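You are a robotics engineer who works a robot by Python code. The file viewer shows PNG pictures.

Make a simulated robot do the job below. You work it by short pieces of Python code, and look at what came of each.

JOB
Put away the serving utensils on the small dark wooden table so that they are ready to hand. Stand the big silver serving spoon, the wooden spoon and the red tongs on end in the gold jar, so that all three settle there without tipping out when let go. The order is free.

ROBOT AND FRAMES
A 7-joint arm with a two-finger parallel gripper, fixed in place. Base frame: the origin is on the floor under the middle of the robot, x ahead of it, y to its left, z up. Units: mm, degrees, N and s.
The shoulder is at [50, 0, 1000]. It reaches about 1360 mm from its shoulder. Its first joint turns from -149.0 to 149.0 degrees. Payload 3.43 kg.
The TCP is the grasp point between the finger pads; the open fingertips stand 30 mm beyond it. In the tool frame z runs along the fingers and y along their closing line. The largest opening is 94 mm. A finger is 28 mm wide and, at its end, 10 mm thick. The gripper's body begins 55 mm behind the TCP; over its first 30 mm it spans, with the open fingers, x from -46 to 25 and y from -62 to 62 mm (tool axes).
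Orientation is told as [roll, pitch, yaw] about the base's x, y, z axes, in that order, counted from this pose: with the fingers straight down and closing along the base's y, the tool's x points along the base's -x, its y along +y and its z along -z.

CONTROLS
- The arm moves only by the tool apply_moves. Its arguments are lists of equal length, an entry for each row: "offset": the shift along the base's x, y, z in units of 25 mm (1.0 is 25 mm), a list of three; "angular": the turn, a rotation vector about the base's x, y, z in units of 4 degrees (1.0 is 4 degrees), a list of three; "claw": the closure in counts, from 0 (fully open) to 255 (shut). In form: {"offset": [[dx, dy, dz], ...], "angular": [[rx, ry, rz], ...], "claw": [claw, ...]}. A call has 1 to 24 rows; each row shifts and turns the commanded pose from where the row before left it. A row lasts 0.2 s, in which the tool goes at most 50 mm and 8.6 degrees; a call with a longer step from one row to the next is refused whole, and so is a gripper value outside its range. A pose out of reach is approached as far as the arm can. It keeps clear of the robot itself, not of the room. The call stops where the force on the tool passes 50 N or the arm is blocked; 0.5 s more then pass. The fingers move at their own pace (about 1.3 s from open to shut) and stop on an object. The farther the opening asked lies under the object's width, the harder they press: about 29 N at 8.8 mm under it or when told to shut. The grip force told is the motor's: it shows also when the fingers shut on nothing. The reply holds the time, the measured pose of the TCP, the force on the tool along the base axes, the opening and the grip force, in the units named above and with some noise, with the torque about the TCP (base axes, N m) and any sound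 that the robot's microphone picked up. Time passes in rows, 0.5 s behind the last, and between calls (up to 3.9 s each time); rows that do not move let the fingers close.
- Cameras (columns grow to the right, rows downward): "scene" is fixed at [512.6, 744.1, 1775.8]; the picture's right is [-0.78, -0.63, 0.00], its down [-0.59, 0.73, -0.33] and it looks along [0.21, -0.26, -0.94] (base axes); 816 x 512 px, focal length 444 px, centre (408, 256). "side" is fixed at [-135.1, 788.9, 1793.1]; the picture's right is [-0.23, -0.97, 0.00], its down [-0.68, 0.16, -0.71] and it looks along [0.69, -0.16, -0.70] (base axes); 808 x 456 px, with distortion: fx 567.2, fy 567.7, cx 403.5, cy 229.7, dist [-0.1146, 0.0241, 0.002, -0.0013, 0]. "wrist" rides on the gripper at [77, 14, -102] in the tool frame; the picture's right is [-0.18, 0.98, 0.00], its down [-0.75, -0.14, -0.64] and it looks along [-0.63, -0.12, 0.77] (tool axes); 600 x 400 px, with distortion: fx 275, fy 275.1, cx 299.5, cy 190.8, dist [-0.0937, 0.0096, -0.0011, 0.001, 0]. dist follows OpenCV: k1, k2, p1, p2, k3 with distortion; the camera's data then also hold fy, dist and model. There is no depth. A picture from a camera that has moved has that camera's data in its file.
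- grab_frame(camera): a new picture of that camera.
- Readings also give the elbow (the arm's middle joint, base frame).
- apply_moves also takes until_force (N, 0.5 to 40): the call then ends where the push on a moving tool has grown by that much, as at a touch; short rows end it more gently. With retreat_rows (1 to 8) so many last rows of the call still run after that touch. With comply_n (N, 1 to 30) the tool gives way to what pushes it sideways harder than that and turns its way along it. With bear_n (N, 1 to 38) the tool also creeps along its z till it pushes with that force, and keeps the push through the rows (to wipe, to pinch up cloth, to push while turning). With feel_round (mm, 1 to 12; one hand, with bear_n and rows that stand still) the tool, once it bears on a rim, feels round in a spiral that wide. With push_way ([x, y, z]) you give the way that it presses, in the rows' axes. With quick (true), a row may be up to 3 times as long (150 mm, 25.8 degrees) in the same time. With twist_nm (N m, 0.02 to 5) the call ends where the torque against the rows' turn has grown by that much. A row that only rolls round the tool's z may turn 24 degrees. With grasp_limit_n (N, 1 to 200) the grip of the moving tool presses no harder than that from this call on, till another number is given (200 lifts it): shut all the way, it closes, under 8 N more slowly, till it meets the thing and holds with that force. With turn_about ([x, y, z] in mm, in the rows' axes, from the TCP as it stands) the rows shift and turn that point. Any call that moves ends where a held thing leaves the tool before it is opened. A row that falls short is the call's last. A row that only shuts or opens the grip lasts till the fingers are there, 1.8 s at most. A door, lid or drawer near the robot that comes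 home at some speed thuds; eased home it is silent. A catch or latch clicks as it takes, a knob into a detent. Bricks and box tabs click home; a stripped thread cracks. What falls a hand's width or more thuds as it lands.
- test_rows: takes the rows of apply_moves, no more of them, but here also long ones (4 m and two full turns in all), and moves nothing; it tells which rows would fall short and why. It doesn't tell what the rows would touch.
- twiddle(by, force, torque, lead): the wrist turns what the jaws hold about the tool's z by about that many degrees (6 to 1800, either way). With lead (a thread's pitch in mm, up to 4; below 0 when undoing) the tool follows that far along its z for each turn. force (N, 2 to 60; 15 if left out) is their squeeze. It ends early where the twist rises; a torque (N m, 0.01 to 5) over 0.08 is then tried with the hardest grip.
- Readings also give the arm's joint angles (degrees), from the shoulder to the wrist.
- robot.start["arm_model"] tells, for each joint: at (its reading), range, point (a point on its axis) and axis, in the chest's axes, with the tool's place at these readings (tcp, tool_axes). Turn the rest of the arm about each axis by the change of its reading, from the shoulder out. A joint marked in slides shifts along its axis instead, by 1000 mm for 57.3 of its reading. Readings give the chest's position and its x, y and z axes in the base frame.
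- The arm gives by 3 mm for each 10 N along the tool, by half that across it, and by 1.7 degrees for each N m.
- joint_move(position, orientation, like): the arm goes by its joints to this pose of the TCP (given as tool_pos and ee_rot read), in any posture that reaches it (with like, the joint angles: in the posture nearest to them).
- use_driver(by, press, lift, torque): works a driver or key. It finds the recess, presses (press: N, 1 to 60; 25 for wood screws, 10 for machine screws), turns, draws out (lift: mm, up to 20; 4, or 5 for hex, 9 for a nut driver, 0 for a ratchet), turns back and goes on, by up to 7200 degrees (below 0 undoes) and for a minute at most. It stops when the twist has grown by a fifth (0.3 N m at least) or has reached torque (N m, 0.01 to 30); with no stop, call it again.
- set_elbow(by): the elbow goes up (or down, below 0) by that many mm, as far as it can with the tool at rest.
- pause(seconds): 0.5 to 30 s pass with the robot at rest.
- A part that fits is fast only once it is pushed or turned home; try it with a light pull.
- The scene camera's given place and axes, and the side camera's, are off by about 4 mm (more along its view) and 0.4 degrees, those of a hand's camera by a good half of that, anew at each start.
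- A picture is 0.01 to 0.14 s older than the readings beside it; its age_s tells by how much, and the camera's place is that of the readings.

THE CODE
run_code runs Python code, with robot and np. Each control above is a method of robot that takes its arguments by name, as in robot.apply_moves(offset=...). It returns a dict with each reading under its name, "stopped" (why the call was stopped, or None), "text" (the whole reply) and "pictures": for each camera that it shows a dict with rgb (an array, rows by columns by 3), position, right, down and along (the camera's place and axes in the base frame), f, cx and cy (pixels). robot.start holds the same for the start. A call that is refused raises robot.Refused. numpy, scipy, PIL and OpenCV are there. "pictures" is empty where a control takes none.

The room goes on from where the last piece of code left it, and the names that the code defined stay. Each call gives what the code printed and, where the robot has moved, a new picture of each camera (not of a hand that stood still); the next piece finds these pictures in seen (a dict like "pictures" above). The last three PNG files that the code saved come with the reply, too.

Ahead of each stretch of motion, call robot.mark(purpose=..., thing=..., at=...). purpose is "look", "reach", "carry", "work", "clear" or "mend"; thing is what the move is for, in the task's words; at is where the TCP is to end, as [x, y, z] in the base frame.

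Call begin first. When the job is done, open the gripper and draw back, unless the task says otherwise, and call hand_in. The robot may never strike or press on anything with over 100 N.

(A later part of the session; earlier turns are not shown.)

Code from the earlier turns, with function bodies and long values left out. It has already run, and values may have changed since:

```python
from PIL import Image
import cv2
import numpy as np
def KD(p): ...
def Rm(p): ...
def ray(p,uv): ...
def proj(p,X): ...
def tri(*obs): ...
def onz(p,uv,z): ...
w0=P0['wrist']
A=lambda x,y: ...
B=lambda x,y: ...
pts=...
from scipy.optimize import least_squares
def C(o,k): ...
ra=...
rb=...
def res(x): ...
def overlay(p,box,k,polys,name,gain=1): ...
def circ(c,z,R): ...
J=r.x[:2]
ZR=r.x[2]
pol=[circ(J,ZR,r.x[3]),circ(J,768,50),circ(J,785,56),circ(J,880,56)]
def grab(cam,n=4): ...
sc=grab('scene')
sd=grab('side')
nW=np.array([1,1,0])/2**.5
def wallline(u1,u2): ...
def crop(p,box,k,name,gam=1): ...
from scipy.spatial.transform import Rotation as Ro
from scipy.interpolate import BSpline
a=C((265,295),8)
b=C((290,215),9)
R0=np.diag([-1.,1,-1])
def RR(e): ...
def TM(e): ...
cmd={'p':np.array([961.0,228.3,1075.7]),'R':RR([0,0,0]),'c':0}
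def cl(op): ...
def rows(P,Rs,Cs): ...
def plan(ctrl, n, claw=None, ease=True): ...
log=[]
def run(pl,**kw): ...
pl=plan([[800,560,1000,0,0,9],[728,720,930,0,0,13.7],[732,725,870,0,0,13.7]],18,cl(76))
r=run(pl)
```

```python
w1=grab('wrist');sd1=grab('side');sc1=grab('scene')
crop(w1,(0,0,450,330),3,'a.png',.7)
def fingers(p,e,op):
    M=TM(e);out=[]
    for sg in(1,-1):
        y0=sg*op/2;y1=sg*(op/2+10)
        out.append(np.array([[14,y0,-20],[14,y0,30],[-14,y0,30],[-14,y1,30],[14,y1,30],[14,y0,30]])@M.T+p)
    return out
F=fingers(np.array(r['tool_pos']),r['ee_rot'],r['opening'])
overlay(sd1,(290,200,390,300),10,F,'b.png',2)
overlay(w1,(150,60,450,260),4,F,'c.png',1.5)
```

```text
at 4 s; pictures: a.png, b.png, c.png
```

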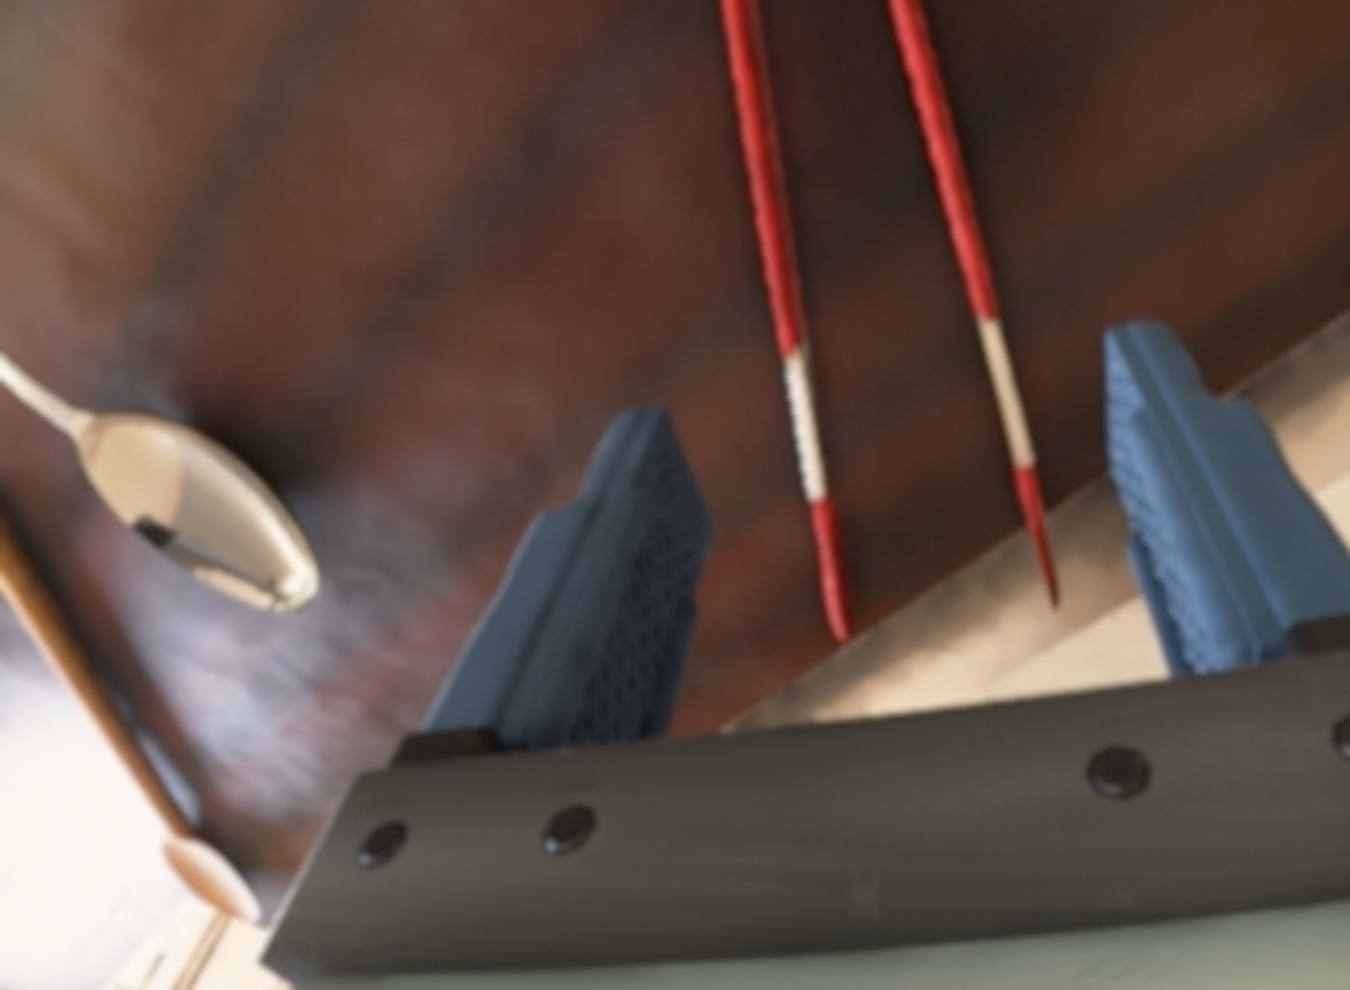

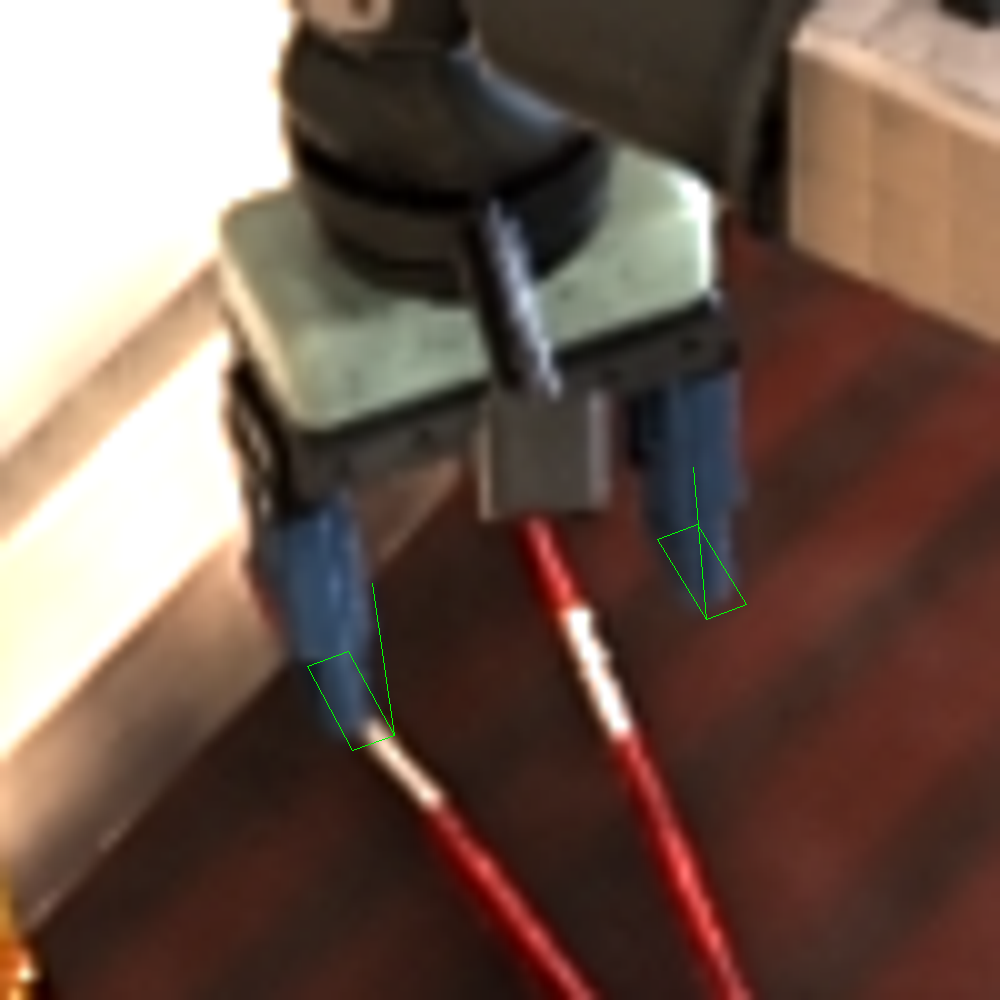

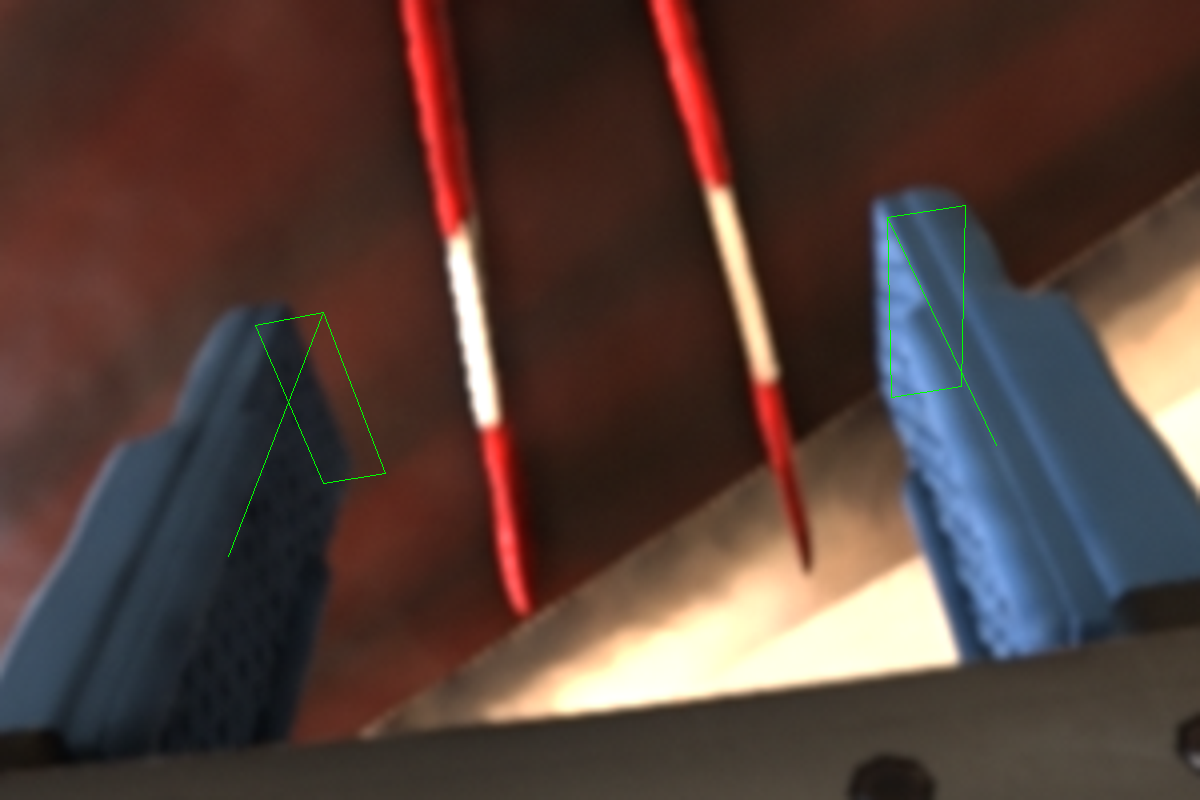

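```python
def corr(p,x):
    q=dict(p);R=Rm(p)
    q['position']=np.array(p['position'],float)+R.T@x[:3]
    R2=Ro.from_rotvec(x[3:],degrees=True).as_matrix()@R
    q['right'],q['down'],q['along']=R2;return q
a=C((265,295),8);b=C((290,215),9);wa=C((0,0),3);wc=C((150,60),4);sb=C((290,200),10)
obs={k:[(0,sc,A(*v[0]),.7),(1,sd,B(*v[1]),.7)] for k,v in pts.items() if k in('c1','c2','c3','wneck','wend','sneck','send')}
obs['t1a']=[(0,sc,a(477,208),.4),(1,sd,b(517,412),.4),(2,w1,wa(818,500),1)]
obs['t1b']=[(0,sc,a(606,290),.4),(1,sd,b(560,531),.4),(2,w1,wa(792,357),1)]
obs['t2a']=[(0,sc,a(376,400),.4),(1,sd,b(310,487),.4),(2,w1,wa(1023,467),1)]
obs['t2b']=[(0,sc,a(523,447),.4),(1,sd,b(394,590),.4),(2,w1,wa(987,319),1)]
obs['hinge']=[(0,sc,a(1083,623),.4),(1,sd,b(735,993),.5)]
obs['ring']=[(0,sc,a(1131,645),.4),(1,sd,b(765,1070),.5)]
obs['sneck'].append((2,w1,wa(85,425),1.5));obs['wneck']+=[(2,w1,wa(180,838),1.5),(2,w0,(410,61),1.5)]
T1=np.array(r['tool_pos']);M1=TM(r['ee_rot'])
Mw=Rm(w1).T@(Rm(w0)@R0);Tw=w1['position']-Mw@np.array([76.8,14.5,-102.4]);print(Tw,T1)
known=[(2,w1,wc(290,305),Tw+Mw@[14,-38,30],1.5),(2,w1,wc(348,460),Tw+Mw@[-14,-38,30],1.5),(2,w1,wc(873,203),Tw+Mw@[14,38,30],1.5),(2,w1,wc(880,385),Tw+Mw@[-14,38,30],2),
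 (1,sd,sb(352,735),Tw+Mw@[14,43,30],1),(1,sd,sb(715,606),Tw+Mw@[14,-43,30],1)]
def BA():
    global CX,PT
    ks=list(obs);X0=[tri(*[(o[1],o[2]) for o in obs[k]])[0] for k in ks]
    sig=np.r_[3,3,5,.3,.3,.3,3,3,5,.3,.3,.3,2,2,3,.2,.2,.2]
    def f(x):
        out=list(x[:18]/sig)
        for i,k in enumerate(ks):
            for c,p,uv,sg in obs[k]: out+=list((proj(corr(p,x[6*c:6*c+6]),x[18+3*i:21+3*i])[0]-uv)/sg)
        for c,p,uv,X,sg in known: out+=list((proj(corr(p,x[6*c:6*c+6]),X)[0]-uv)/sg)
        return out
    q=least_squares(f,np.r_[np.zeros(18),np.ravel(X0)],loss='soft_l1');CX=q.x[:18].reshape(3,6)
    sdv=np.sqrt(np.diag(np.linalg.inv(q.jac.T@q.jac)))
    print(np.round(CX,2).tolist(),np.abs(q.fun).max());PT={k:q.x[18+3*i:21+3*i] for i,k in enumerate(ks)}
    for i,k in enumerate(ks): print(k,PT[k],sdv[18+3*i:21+3*i])
BA()
def jarfit():
    c0,c1=corr(sc,CX[0]),corr(sd,CX[1])
    return least_squares(lambda x:[np.linalg.norm(onz(p,u,x[2])[:2]-x[:2])-x[3] for p,rr in((c0,ra),(c1,rb)) for u in rr],[596,884,931,45]).x
print(jarfit())
```

```text
[729.6 723.7 869. ] [731.6 726.1 869. ]
[[0.64, -1.46, 3.05, -0.16, -0.03, 0.12], [0.49, 0.67, 0.41, 0.08, -0.24, 0.24], [1.1, -0.69, 2.69, 0.01, 0.0, -0.0]] 1.6447447347601194
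c1 [1176.2  401.8  756.7] [7.3 3.5 8. ]
c2 [867.4  95.4 761.1] [4.9 5.2 7.4]
c3 [304.5 656.2 756.6] [1.9 1.8 5. ]
wneck [1014.   378.9  767.9] [2.1 1.7 2.6]
wend [800.  406.1 764.7] [3.6 2.6 5.9]
sneck [772.1 485.9 775.1] [2.  2.1 2.9]
send [619.4 376.4 763.2] [2.7 2.5 5.4]
t1a [786.2 704.2 779.3] [2.4 0.9 3.7]
t1b [742.7 698.8 779.4] [2.2 0.9 3.9]
t2a [771.7 761.  779.6] [2.3 1.  3.6]
t2b [730.3 745.2 781.3] [1.9 0.8 3.6]
hinge [580.4 684.7 789.6] [1.8 1.1 3.8]
ring [567.6 680.2 774.3] [1.8 1.2 3.9]
[601.5 881.4 922.7  40.1]
at 4 s; pictures: none, as the robot has not moved
```

```python
for i in range(3):
    g=robot.grab_frame(camera='wrist');print(g['text']);p=g['pictures']['wrist'];print({k:(np.round(v,4).tolist() if k!='model' else v) for k,v in p.items() if k!='rgb'})
print({k:(np.round(v,4).tolist() if k!='model' else v) for k,v in seen['wrist'].items() if k!='rgb'})
print(r['pictures'].keys())
if 'wrist' in r['pictures']: print(r['pictures']['wrist']['position'])
print(np.round(Mw,4).tolist(),np.round(M1,4).tolist(), M1.T@(w1['position']-T1))
for k in('t1a','t1b','t2a','t2b','sneck','wneck'): print(k,tri(*[(o[1],o[2]) for o in obs[k]]),tri(*[(o[1],o[2]) for o in obs[k][:2]]))
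```

```text
taken
{'position': [651.8, 720.0, 971.6], 'right': [-0.0539, 0.9986, -0.0044], 'down': [0.7662, 0.0441, 0.641], 'along': [0.6403, 0.0312, -0.7674], 'f': 275.0, 'cx': 299.5, 'cy': 190.8, 'fy': 275.1, 'dist': [-0.0937, 0.0096, -0.0011, 0.001, 0.0], 'model': 'radial', 'age_s': 0.036}
taken
{'position': [651.8, 720.0, 971.6], 'right': [-0.0539, 0.9986, -0.0044], 'down': [0.7662, 0.0441, 0.641], 'along': [0.6403, 0.0312, -0.7674], 'f': 275.0, 'cx': 299.5, 'cy': 190.8, 'fy': 275.1, 'dist': [-0.0937, 0.0096, -0.0011, 0.001, 0.0], 'model': 'radial', 'age_s': 0.036}
taken
{'position': [651.8, 720.0, 971.6], 'right': [-0.0539, 0.9986, -0.0044], 'down': [0.7662, 0.0441, 0.641], 'along': [0.6403, 0.0312, -0.7674], 'f': 275.0, 'cx': 299.5, 'cy': 190.8, 'fy': 275.1, 'dist': [-0.0937, 0.0096, -0.0011, 0.001, 0.0], 'model': 'radial', 'age_s': 0.036}
{'position': [651.8, 720.0, 971.6], 'right': [-0.0539, 0.9986, -0.0044], 'down': [0.7662, 0.0441, 0.641], 'along': [0.6403, 0.0312, -0.7674], 'f': 275.0, 'cx': 299.5, 'cy': 190.8, 'fy': 275.1, 'dist': [-0.0937, 0.0096, -0.0011, 0.001, 0.0], 'model': 'radial', 'age_s': 0.036}
dict_keys([])
[[-0.9713, -0.238, -0.0021], [-0.238, 0.9713, -0.0044], [0.0031, -0.0038, -1.0]] [[-0.972, -0.2351, -0.0009], [-0.2351, 0.972, -0.0038], [0.0017, -0.0035, -1.0]] [  79.2   12.5 -102.5]
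t1a (array([781.5, 707.9, 789.4]), [1.3, 2.8, 4.2]) (array([781.9, 709.8, 790.4]), [0.7, 0.7])
t1b (array([737.6, 702.9, 791.7]), [0.9, 3.6, 4.4]) (array([738.7, 705. , 789.8]), [1.4, 1.4])
t2a (array([770.8, 764.2, 783.6]), [2.4, 4.3, 5.4]) (array([767.3, 766.8, 791.4]), [1.0, 1.0])
t2b (array([728.5, 748.3, 787.5]), [1.7, 3.4, 4.8]) (array([727.2, 750.7, 791.5]), [0.7, 0.7])
sneck (array([767.1, 493.7, 785.2]), [0.4, 0.3, 0.7]) (array([767.6, 493.7, 785.1]), [0.0, 0.0])
wneck (array([1012.5,  381.8,  770.4]), [2.3, 3.6, 2.6, 2.9]) (array([1007.2,  386.9,  777.7]), [0.4, 0.4])
at 4 s; pictures: none, as the robot has not moved
```

```python
robot.mark(purpose='reach',thing='red tongs',at=[738,723,801])
r=run(plan([[738,723,835,0,0,13.7],[738,723,801,0,0,13.7]],12),until_force=5)
w2=grab('wrist');print(w2['position'])
RT=Rm(w0)@R0
def tcpw(w):
    M=Rm(w).T@RT;return w['position']-M@np.array([76.7,13.9,-102.3]),M
print(tcpw(w2)[0])
crop(w2,(0,0,450,330),3,'a.png',.7)
```

```text
clock: 7.7
tool_pos: [737.5, 723.7, 801.0]
ee_rot: [-0.2, 0.1, 13.8]
ft_force: [0.8, -0.2, -0.1]
torque: [0.04, 0.01, 0.01]
opening: 75.9
grip_force: 0.1
joint angles: [-46.5, 90.1, 13.0, 15.7, -0.1, -90.3, 32.7]
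joints allow a turn about the tool's z of: [140.0, -200.0] | stopped: None | cmd [738. 723. 801.]
[659.1 719.6 902.8]
[736.7 724.  800.3]
at 8 s; pictures: scene, wrist, side, a.png
```

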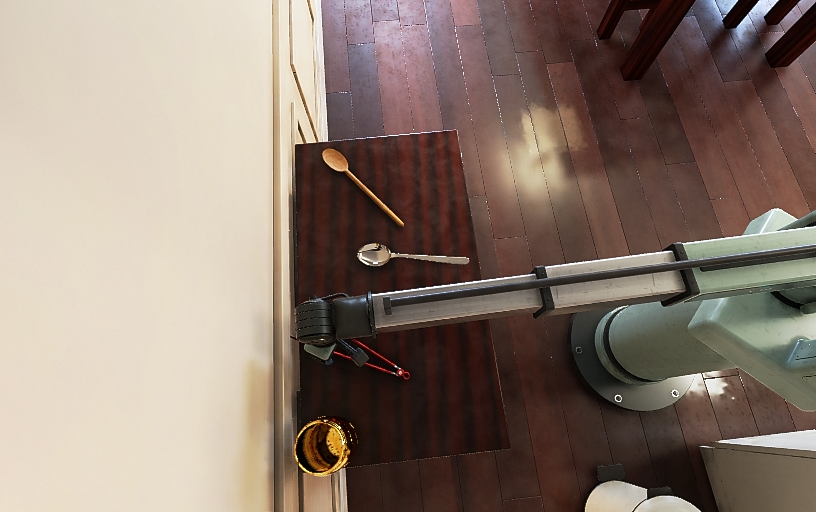

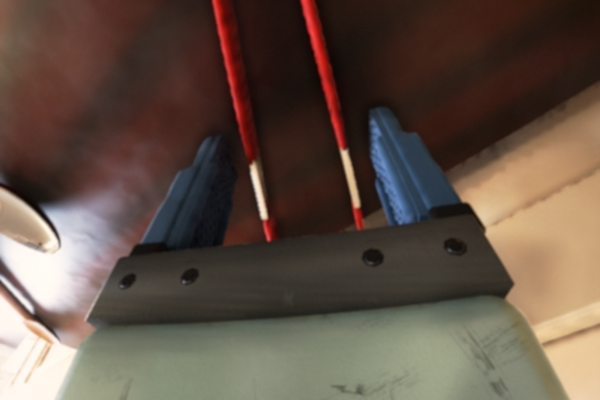

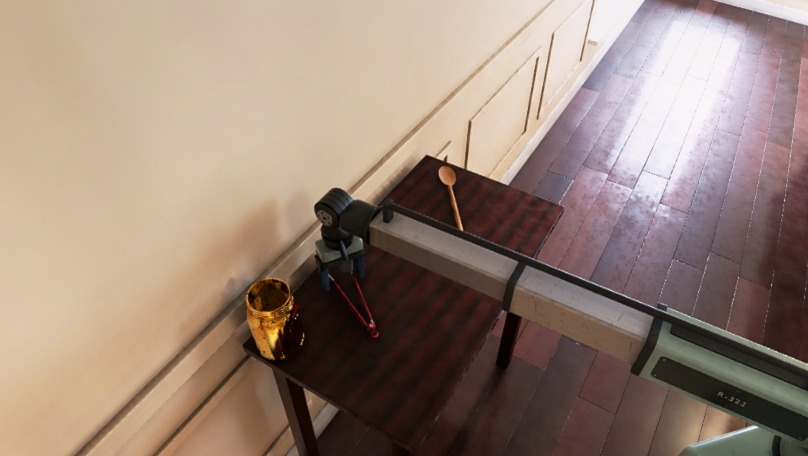

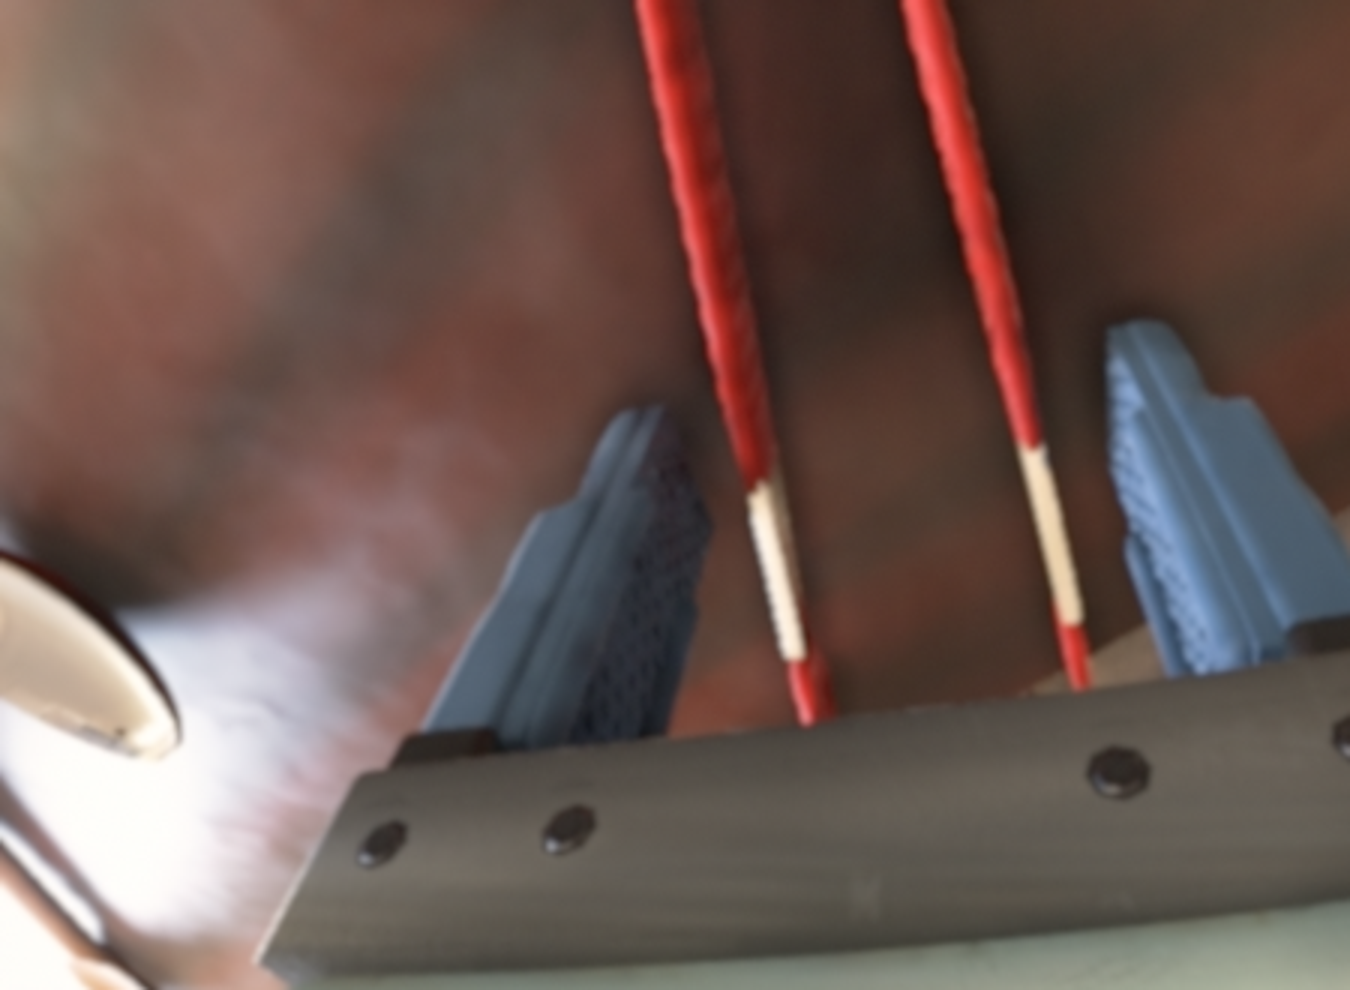

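```python
def wfix(w,T):
    q=dict(w);t,M=tcpw(w);q['position']=w['position']+(np.array(T)-t);return q
w1f=wfix(w1,[731.2,725.7,869.3]);w2f=wfix(w2,[737.4,723.9,800.7])
for k in obs: obs[k]=[(o[0],w1f if o[1] is w1 else o[1],o[2],o[3]) for o in obs[k]]
known=[(c,w1f if p is w1 else p,uv,X+(np.array([731.2,725.7,869.3])-Tw),sg) for c,p,uv,X,sg in known]
for k,uv in dict(t1a=(795,660),t1b=(760,488),t2a=(1070,626),t2b=(1032,447)).items():
    obs[k].append((2,w2f,wa(*uv),1));print(k,tri(*[(o[1],o[2]) for o in obs[k][2:]]))
BA();print(jarfit())
```

```text
t1a (array([787.5, 704.3, 780.6]), [0.5, 0.5])
t1b (array([746.1, 698.1, 777.1]), [0.1, 0.1])
t2a (array([772.9, 760.3, 781.6]), [0.4, 0.4])
t2b (array([731.3, 745.6, 782.4]), [0.2, 0.2])
[[0.03, -1.65, 2.89, -0.14, 0.05, 0.04], [0.06, 0.62, 0.09, 0.06, -0.19, 0.15], [1.77, -0.7, 2.35, -0.0, 0.04, -0.02]] 1.6960700063091092
c1 [1178.3  402.8  756.2] [7.2 3.5 7.9]
c2 [868.9  96.4 760. ] [4.9 5.2 7.3]
c3 [305.9 658.  755.3] [1.9 1.7 4.8]
wneck [1015.   380.1  767.9] [2.2 1.7 2.6]
wend [801.7 407.3 763.9] [3.5 2.5 5.7]
sneck [773.6 487.4 775. ] [2.  2.1 2.9]
send [620.9 377.7 762.1] [2.7 2.5 5.3]
t1a [788.3 705.6 778.4] [2.  0.8 2.6]
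t1b [744.8 700.3 778.2] [2.  0.8 3.1]
t2a [774.  762.3 779. ] [1.9 0.8 2.6]
t2b [732.  747.  780.7] [1.7 0.7 2.9]
hinge [582.1 686.3 788.8] [1.7 1.1 3.5]
ring [569.3 681.8 773.4] [1.7 1.1 3.6]
[603.2 883.1 922.3  40.2]
at 8 s; pictures: none, as the robot has not moved
```

```python
robot.mark(purpose='reach',thing='red tongs',at=[738,723,793])
def addgrip(pl,c):
    return np.vstack([pl[0],pl[0][-1]]),pl[1]+[pl[1][-1]],list(pl[2])+[c]
r=run(addgrip(plan([[738,723,793.5,0,0,13.7]],3),255))
```

```text
clock: 10.8
tool_pos: [736.7, 724.0, 792.6]
ee_rot: [0.1, 0.1, 13.8]
ft_force: [0.9, -0.5, 0.1]
torque: [0.03, -0.04, 0.02]
opening: 9.5
grip_force: 27.5
joint angles: [-46.5, 89.7, 12.9, 15.6, 0.0, -89.8, 32.6]
joints allow a turn about the tool's z of: [140.0, -200.0] | stopped: None | cmd [738.  723.  793.5]
at 11 s; pictures: scene, wrist, side
```

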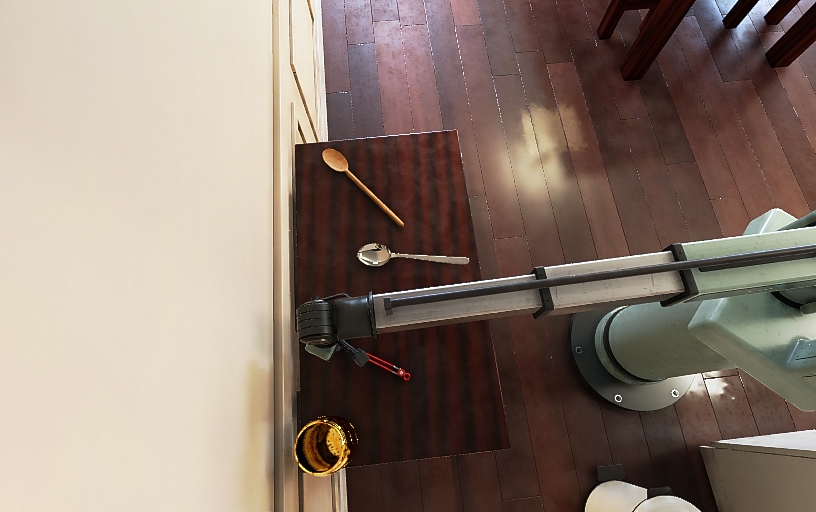

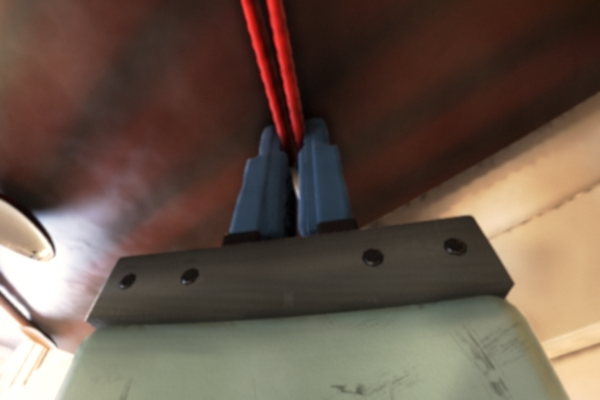

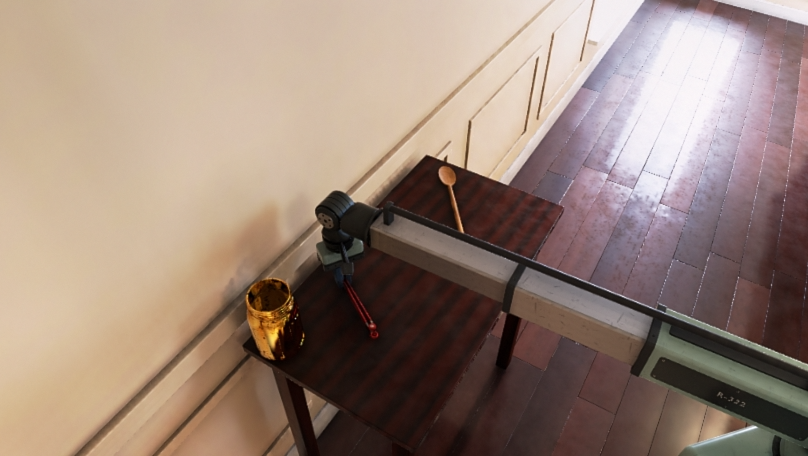

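```python
J=np.array([603.2,883.1,0]);ZR=922.3;ZT=757.5
U=nW.copy();V=np.array([-1,1,0])/2**.5;Z=np.array([0,0,1.])
def jp(u,v,z): return J+u*U+v*V+z*Z
def uvz(X): X=np.array(X)-J;return np.array([X@U,X@V,X[2]])
def pose_for(pt_tool,X,e): return list(X-TM(e)@np.array(pt_tool,float))+list(e)
def check(pl,ptsT):
    for p,R in zip(pl[0],pl[1]):
        M=R.as_matrix()@R0
        print(p,R.as_euler('xyz',degrees=True),*[uvz(p+M@np.array(q,float)) for q in ptsT])
endT=[183,0,20]
hov=pose_for(endT,jp(8,0,948),[0,-85,45])
pl=plan([[715,703,850,0,0,13.7],[675,720,1040,0,-42,25],[630,810,1150,0,-80,42],hov],22)
check(pl,[endT,[-98,0,35]])
print(robot.test_rows(**rows(*pl))['text'])
```

```text
[735.9 721.3 798.6] [ 0.  -0.  13.7] [-176.9 -113.3  778.5] [  63.2 -259.2  763.7]
[731.2 717.7 811.1] [ 0.  -0.5 13.8] [-182.9 -112.9  789.7] [  57.7 -258.4  776.9]
[724.6 713.6 830.4] [-0.  -1.8 14.2] [-190.5 -112.3  804.5] [  51.1 -256.4  798.5]
[717.1 710.5 854.8] [ 0.  -4.6 14.9] [-197.9 -112.   820.2] [  45.5 -252.9  827.8]
[709.4 709.  883.1] [ 0.  -8.8 16.1] [-203.6 -112.2  835.2] [  41.5 -247.6  863.5]
[702.6 709.3 910.7] [ -0.  -13.8  17.4] [-205.8 -113.2  847.4] [  39.2 -241.1  900.1]
[696.8 710.8 936.5] [ -0.  -19.1  18.8] [-204.9 -114.7  857.6] [  37.8 -233.9  935.5]
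[691.5 713.2 961. ] [  0.  -24.6  20.3] [-201.3 -116.6  866.7] [  36.6 -225.8  970. ]
[686.1 717.  984.7] [  0.  -30.1  22. ] [-195.3 -118.1  875.6] [  35.3 -216.2 1003.5]
[ 680.5  722.1 1007.4] [  0.  -35.6  23.7] [-186.9 -118.7  884.5] [  34.  -204.8 1036. ]
[ 674.7  728.8 1028.9] [  0.  -41.2  25.6] [-176.  -118.4  893.3] [  32.7 -191.8 1067.2]
[ 668.7  736.9 1049.3] [ -0.  -46.8  27.7] [-162.7 -116.6  902.2] [  31.3 -177.2 1096.8]
[ 662.4  746.7 1068.4] [  0.  -52.4  29.8] [-147.  -113.3  911.2] [  29.9 -161.2 1124.7]
[ 656.   758.1 1086. ] [  0.  -58.   32.2] [-129.1 -108.   920.3] [  28.6 -143.9 1150.6]
[ 649.4  771.3 1102.1] [ -0.  -63.5  34.6] [-109.1 -100.3  929.4] [  27.4 -125.3 1174.2]
[ 642.1  787.2 1116.3] [ -0.  -69.   37.1] [-86.9 -88.9 938.4] [  26.9 -104.7 1195.2]
[ 633.9  806.9 1127.8] [  0.  -74.2  39.5] [-62.7 -72.6 946.2] [  27.9  -81.3 1212.5]
[ 625.   829.9 1134.7] [ -0.  -78.7  41.7] [-38.3 -52.1 951.3] [  31.3  -56.1 1224. ]
[ 617.4  851.6 1136.5] [  0.  -81.8  43.3] [-18.5 -32.1 952.5] [  36.3  -33.8 1228.5]
[ 611.4  869.2 1135.2] [  0.  -83.7  44.3] [ -4.2 -15.6 951.1] [  41.6  -16.2 1228.7]
[ 607.6  881.  1133.1] [ -0.  -84.7  44.8] [  4.5  -4.6 949.1] [  45.6   -4.8 1227.5]
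[ 606.   885.9 1132. ] [ -0. -85.  45.] [  8.  -0. 948.] [  47.4   -0.  1226.6]
every row is in reach
at 11 s; pictures: scene, wrist, side
```

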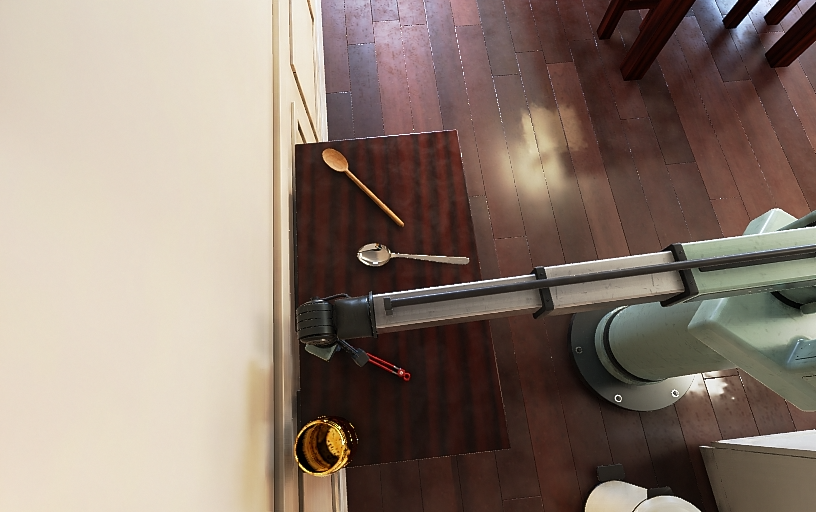

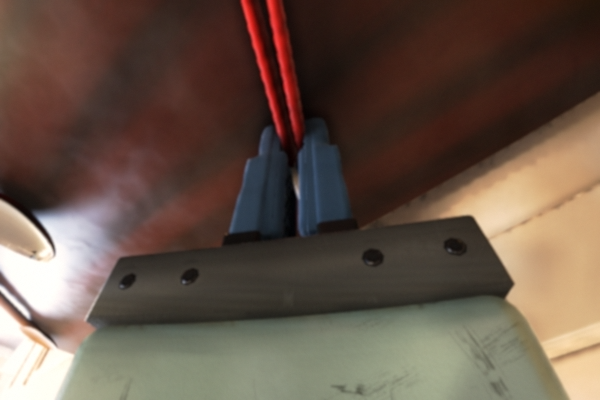

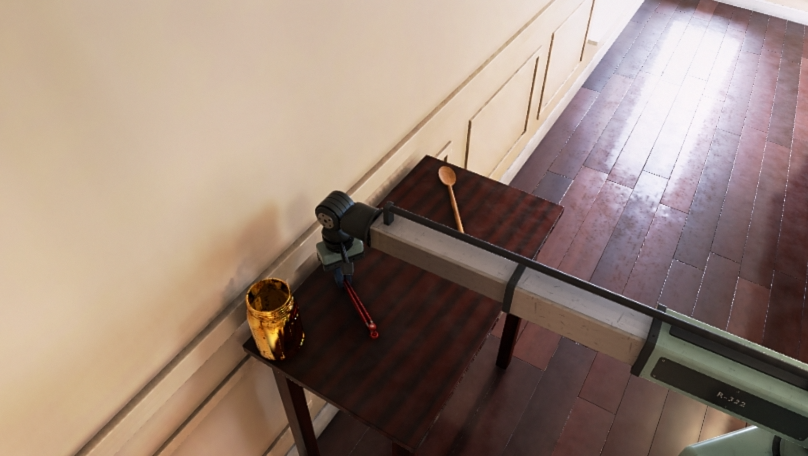

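```python
robot.mark(purpose='carry',thing='red tongs',at=[float(v) for v in hov[:3]])
r=run(pl)
sd1=grab('side');sc1=grab('scene')
def show(r,line,boxS=(225,130,365,370),boxC=(260,400,400,512),g=1.6):
    T=np.array(r['tool_pos']);M=TM(r['ee_rot'])
    pol=fingers(T,r['ee_rot'],r['opening'])+[circ(J,ZR,40)]+[(T+M@np.array(q,float))[None] for q in line]
    overlay(corr(sd1,CX[1]),boxS,6,pol,'a.png',g);overlay(corr(sc1,CX[0]),boxC,8,pol,'b.png',g)
show(r,[endT,[160,0,20],[80,0,20],[-98,0,20]])
```

```text
clock: 15.6
tool_pos: [605.9, 886.8, 1131.9]
ee_rot: [-0.5, -85.0, 45.5]
ft_force: [0.1, 0.9, -0.8]
torque: [-0.02, -0.03, 0.03]
opening: 9.5
grip_force: 27.2
joint angles: [-61.0, 99.9, 9.3, 11.7, -47.7, -21.9, 47.0]
joints allow a turn about the tool's z of: [120.0, -220.0] | stopped: None | cmd [ 606.   885.9 1132. ]
at 16 s; pictures: scene, wrist, side, a.png, b.png
```

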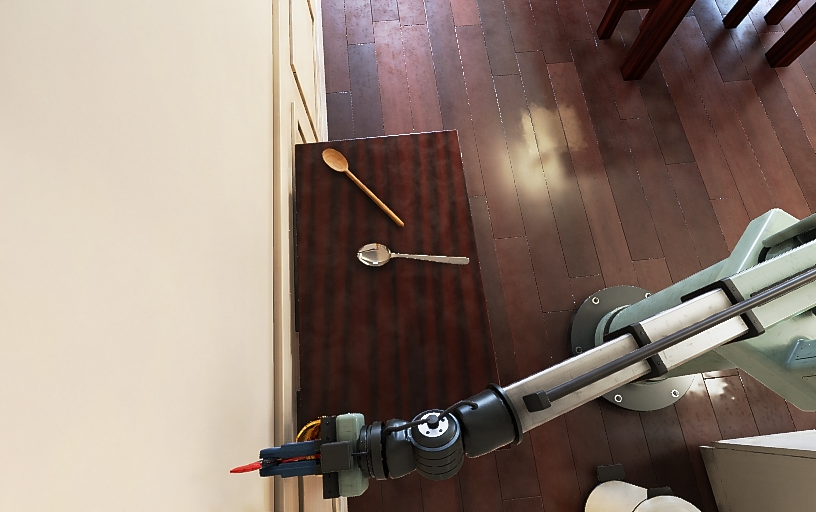

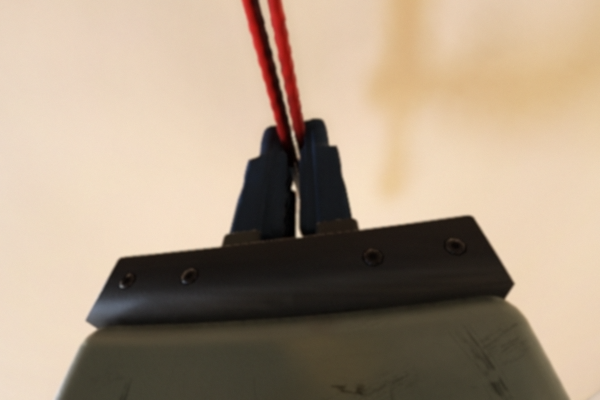

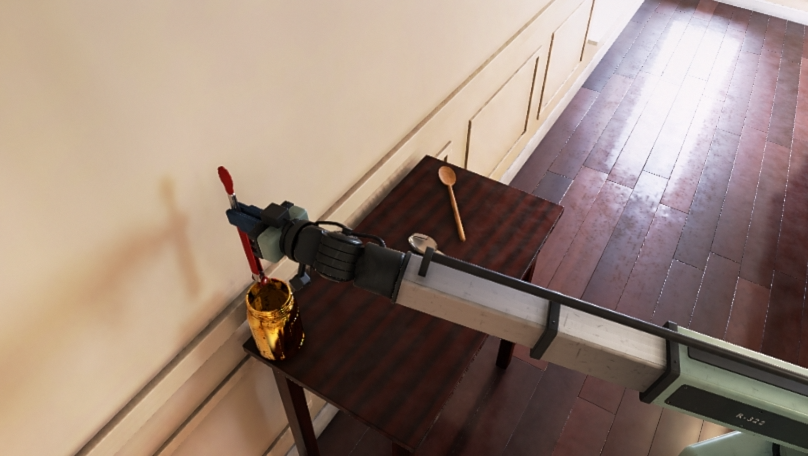

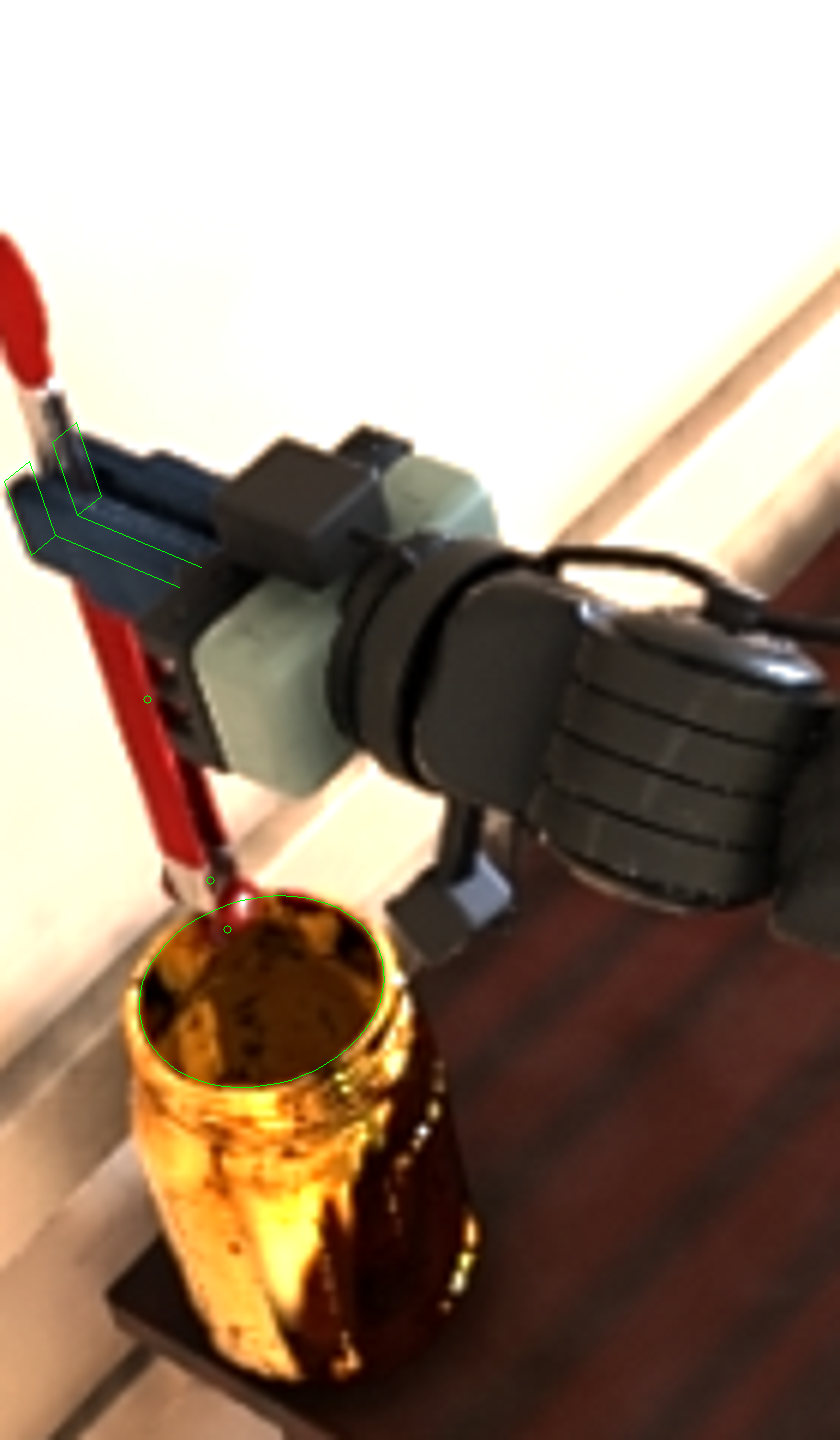

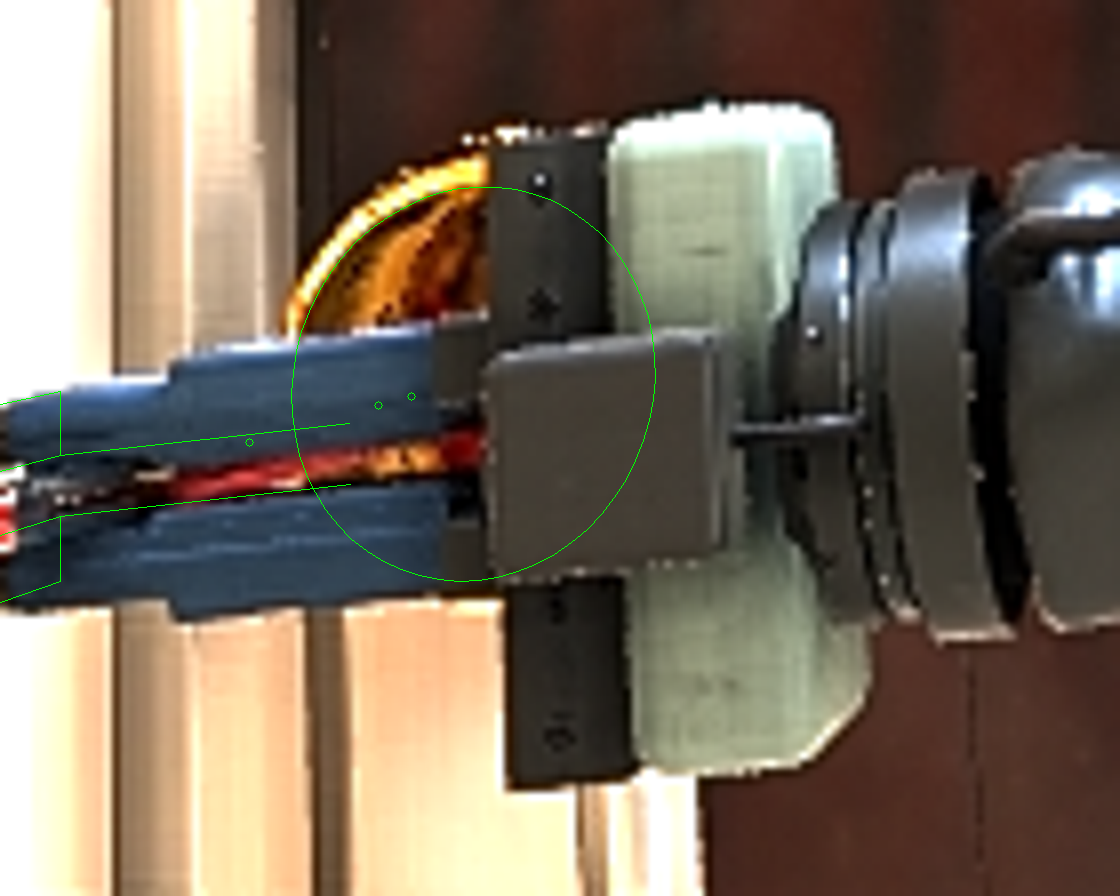

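```python
fin=pose_for(endT,jp(-15,0,765),[0,-78,45])
robot.mark(purpose='carry',thing='red tongs',at=[float(v) for v in fin[:3]])
r=run(plan([pose_for(endT,jp(-12,0,786),[0,-78,45])],11))
if not r['stopped'] and abs(r['ft_force'][2]+.8)<2.5:
    r=run(plan([fin],10,ease=False),until_force=2.5)
sd1=grab('side');sc1=grab('scene')
show(r,[endT,[160,0,20],[80,0,20],[-98,0,20]],boxS=(215,220,365,370))
```

```text
clock: 18.2
tool_pos: [607.1, 888.4, 967.9]
ee_rot: [0.9, -78.0, 43.9]
ft_force: [-1.1, -0.7, -1.6]
torque: [0.0, -0.01, -0.04]
opening: 9.5
grip_force: 27.0
joint angles: [-60.8, 90.6, 9.2, 11.4, -50.8, -20.1, 52.6]
joints allow a turn about the tool's z of: [120.0, -220.0] | stopped: None | cmd [607.8 887.7 969.2]
clock: 20.6
tool_pos: [606.2, 887.3, 948.8]
ee_rot: [0.8, -78.2, 44.3]
ft_force: [0.5, 0.0, -1.3]
torque: [0.0, 0.01, 0.0]
opening: 9.5
grip_force: 26.8
joint angles: [-60.8, 89.3, 9.1, 11.3, -53.8, -19.4, 55.8]
joints allow a turn about the tool's z of: [110.0, -230.0] | stopped: None | cmd [605.7 885.6 948.2]
at 21 s; pictures: scene, wrist, side, a.png, b.png
```

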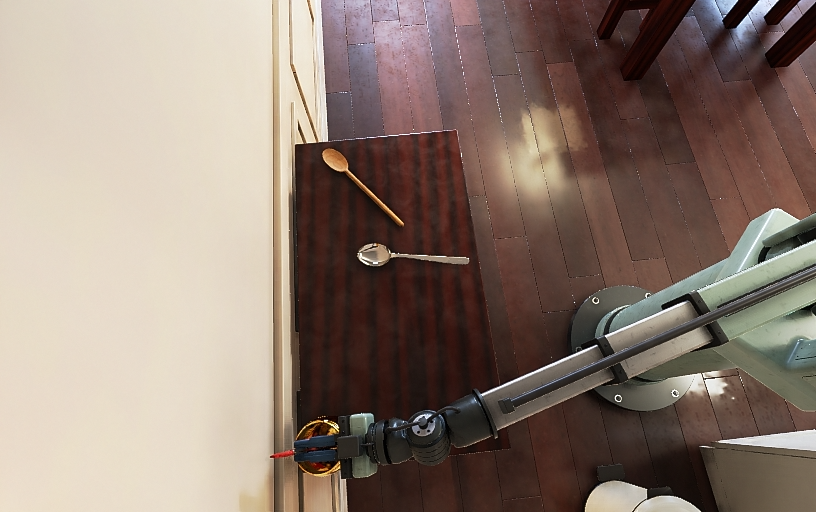

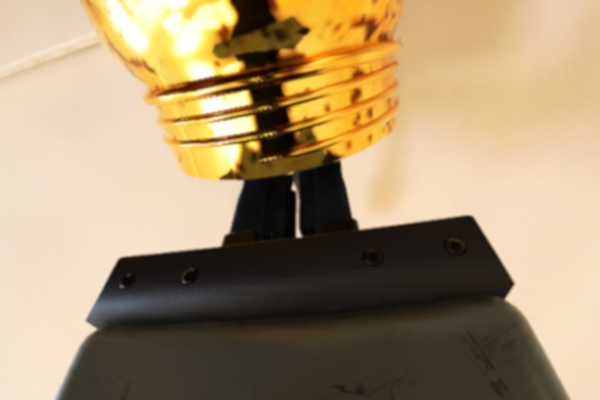

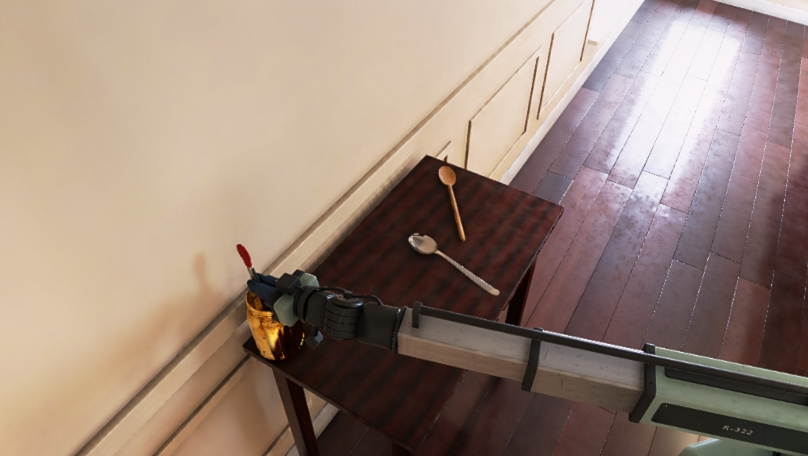

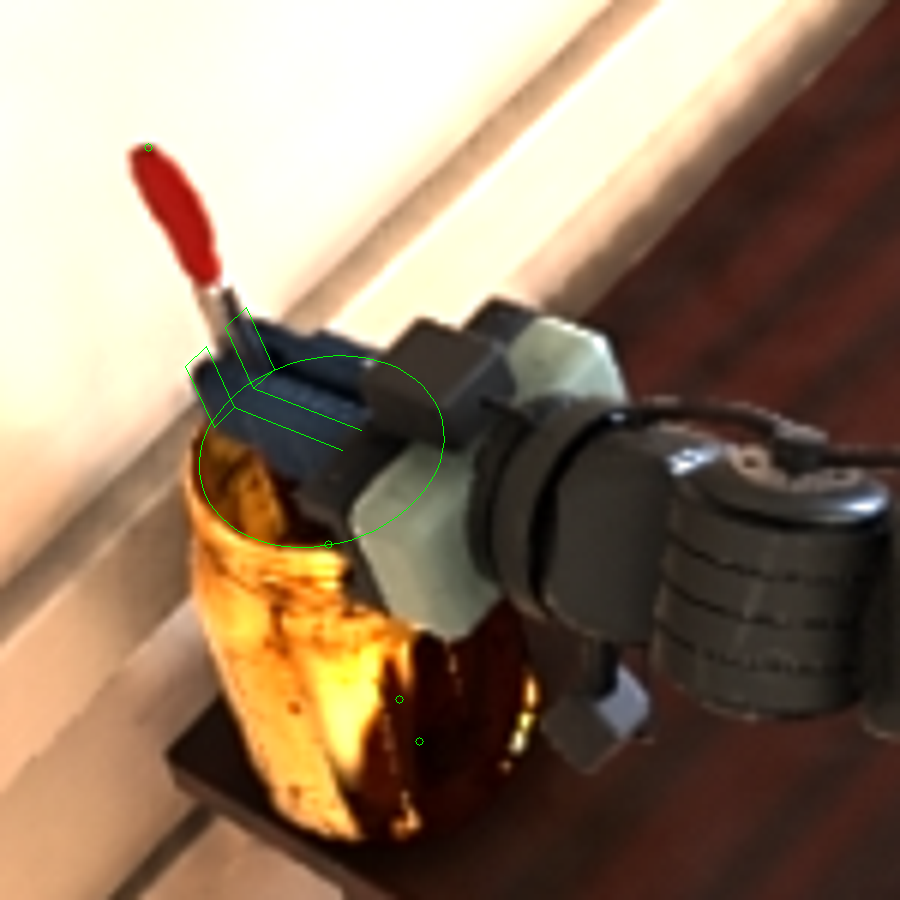

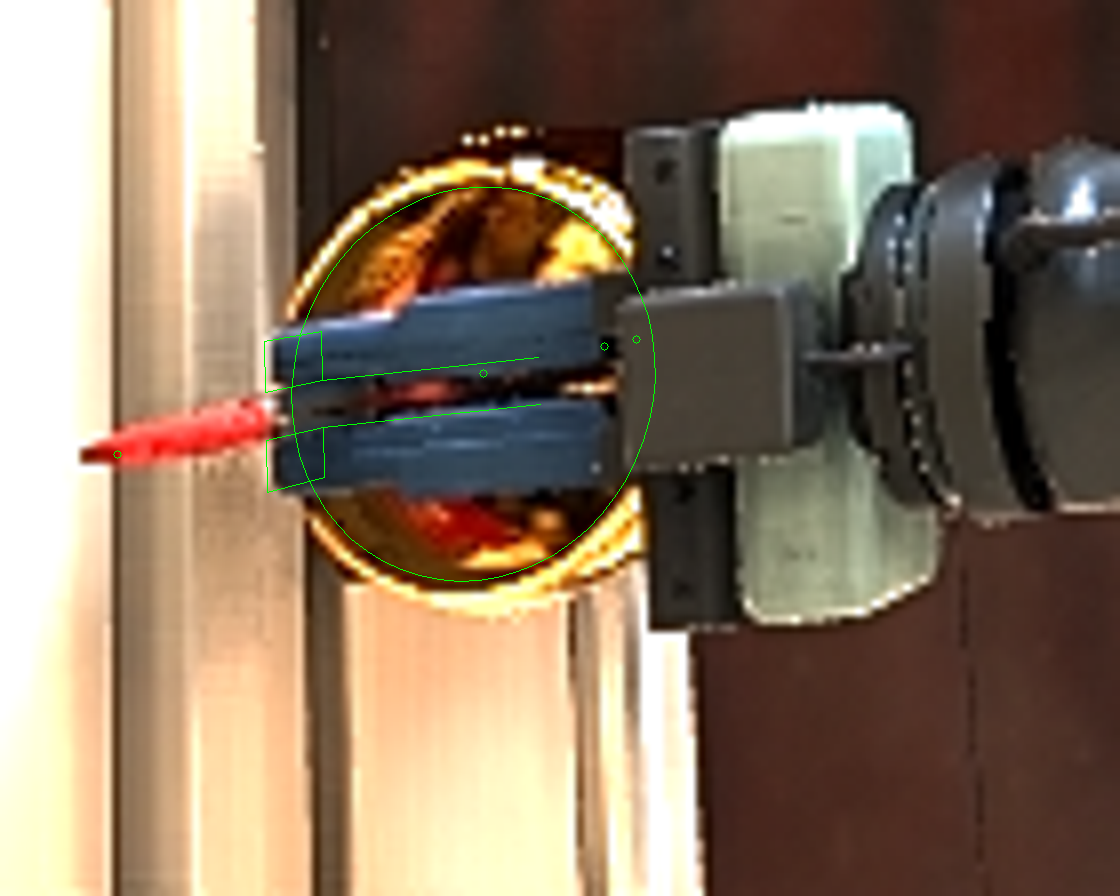

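```python
w3=grab('wrist');print(tcpw(w3)[0])
w3f=corr(wfix(w3,[606,886.8,948.4]),CX[2])
overlay(w3f,(120,0,440,260),4,[circ(J,ZR,43.5)]+fingers(np.array([606,886.8,948.4]),r['ee_rot'],70),'a.png',1)
print([uvz(q) for q in fingers(np.array([606,886.8,948.4]),r['ee_rot'],70)[0]])
```

```text
[605.2 887.1 947.8]
[array([-17.9,  35.6, 938.9]), array([ 31. ,  35.7, 928.7]), array([ 36.8,  35.7, 956.1]), array([ 36.8,  45.7, 956.1]), array([ 31. ,  45.7, 928.7]), array([ 31. ,  35.7, 928.7])]
at 21 s; pictures: a.png
```

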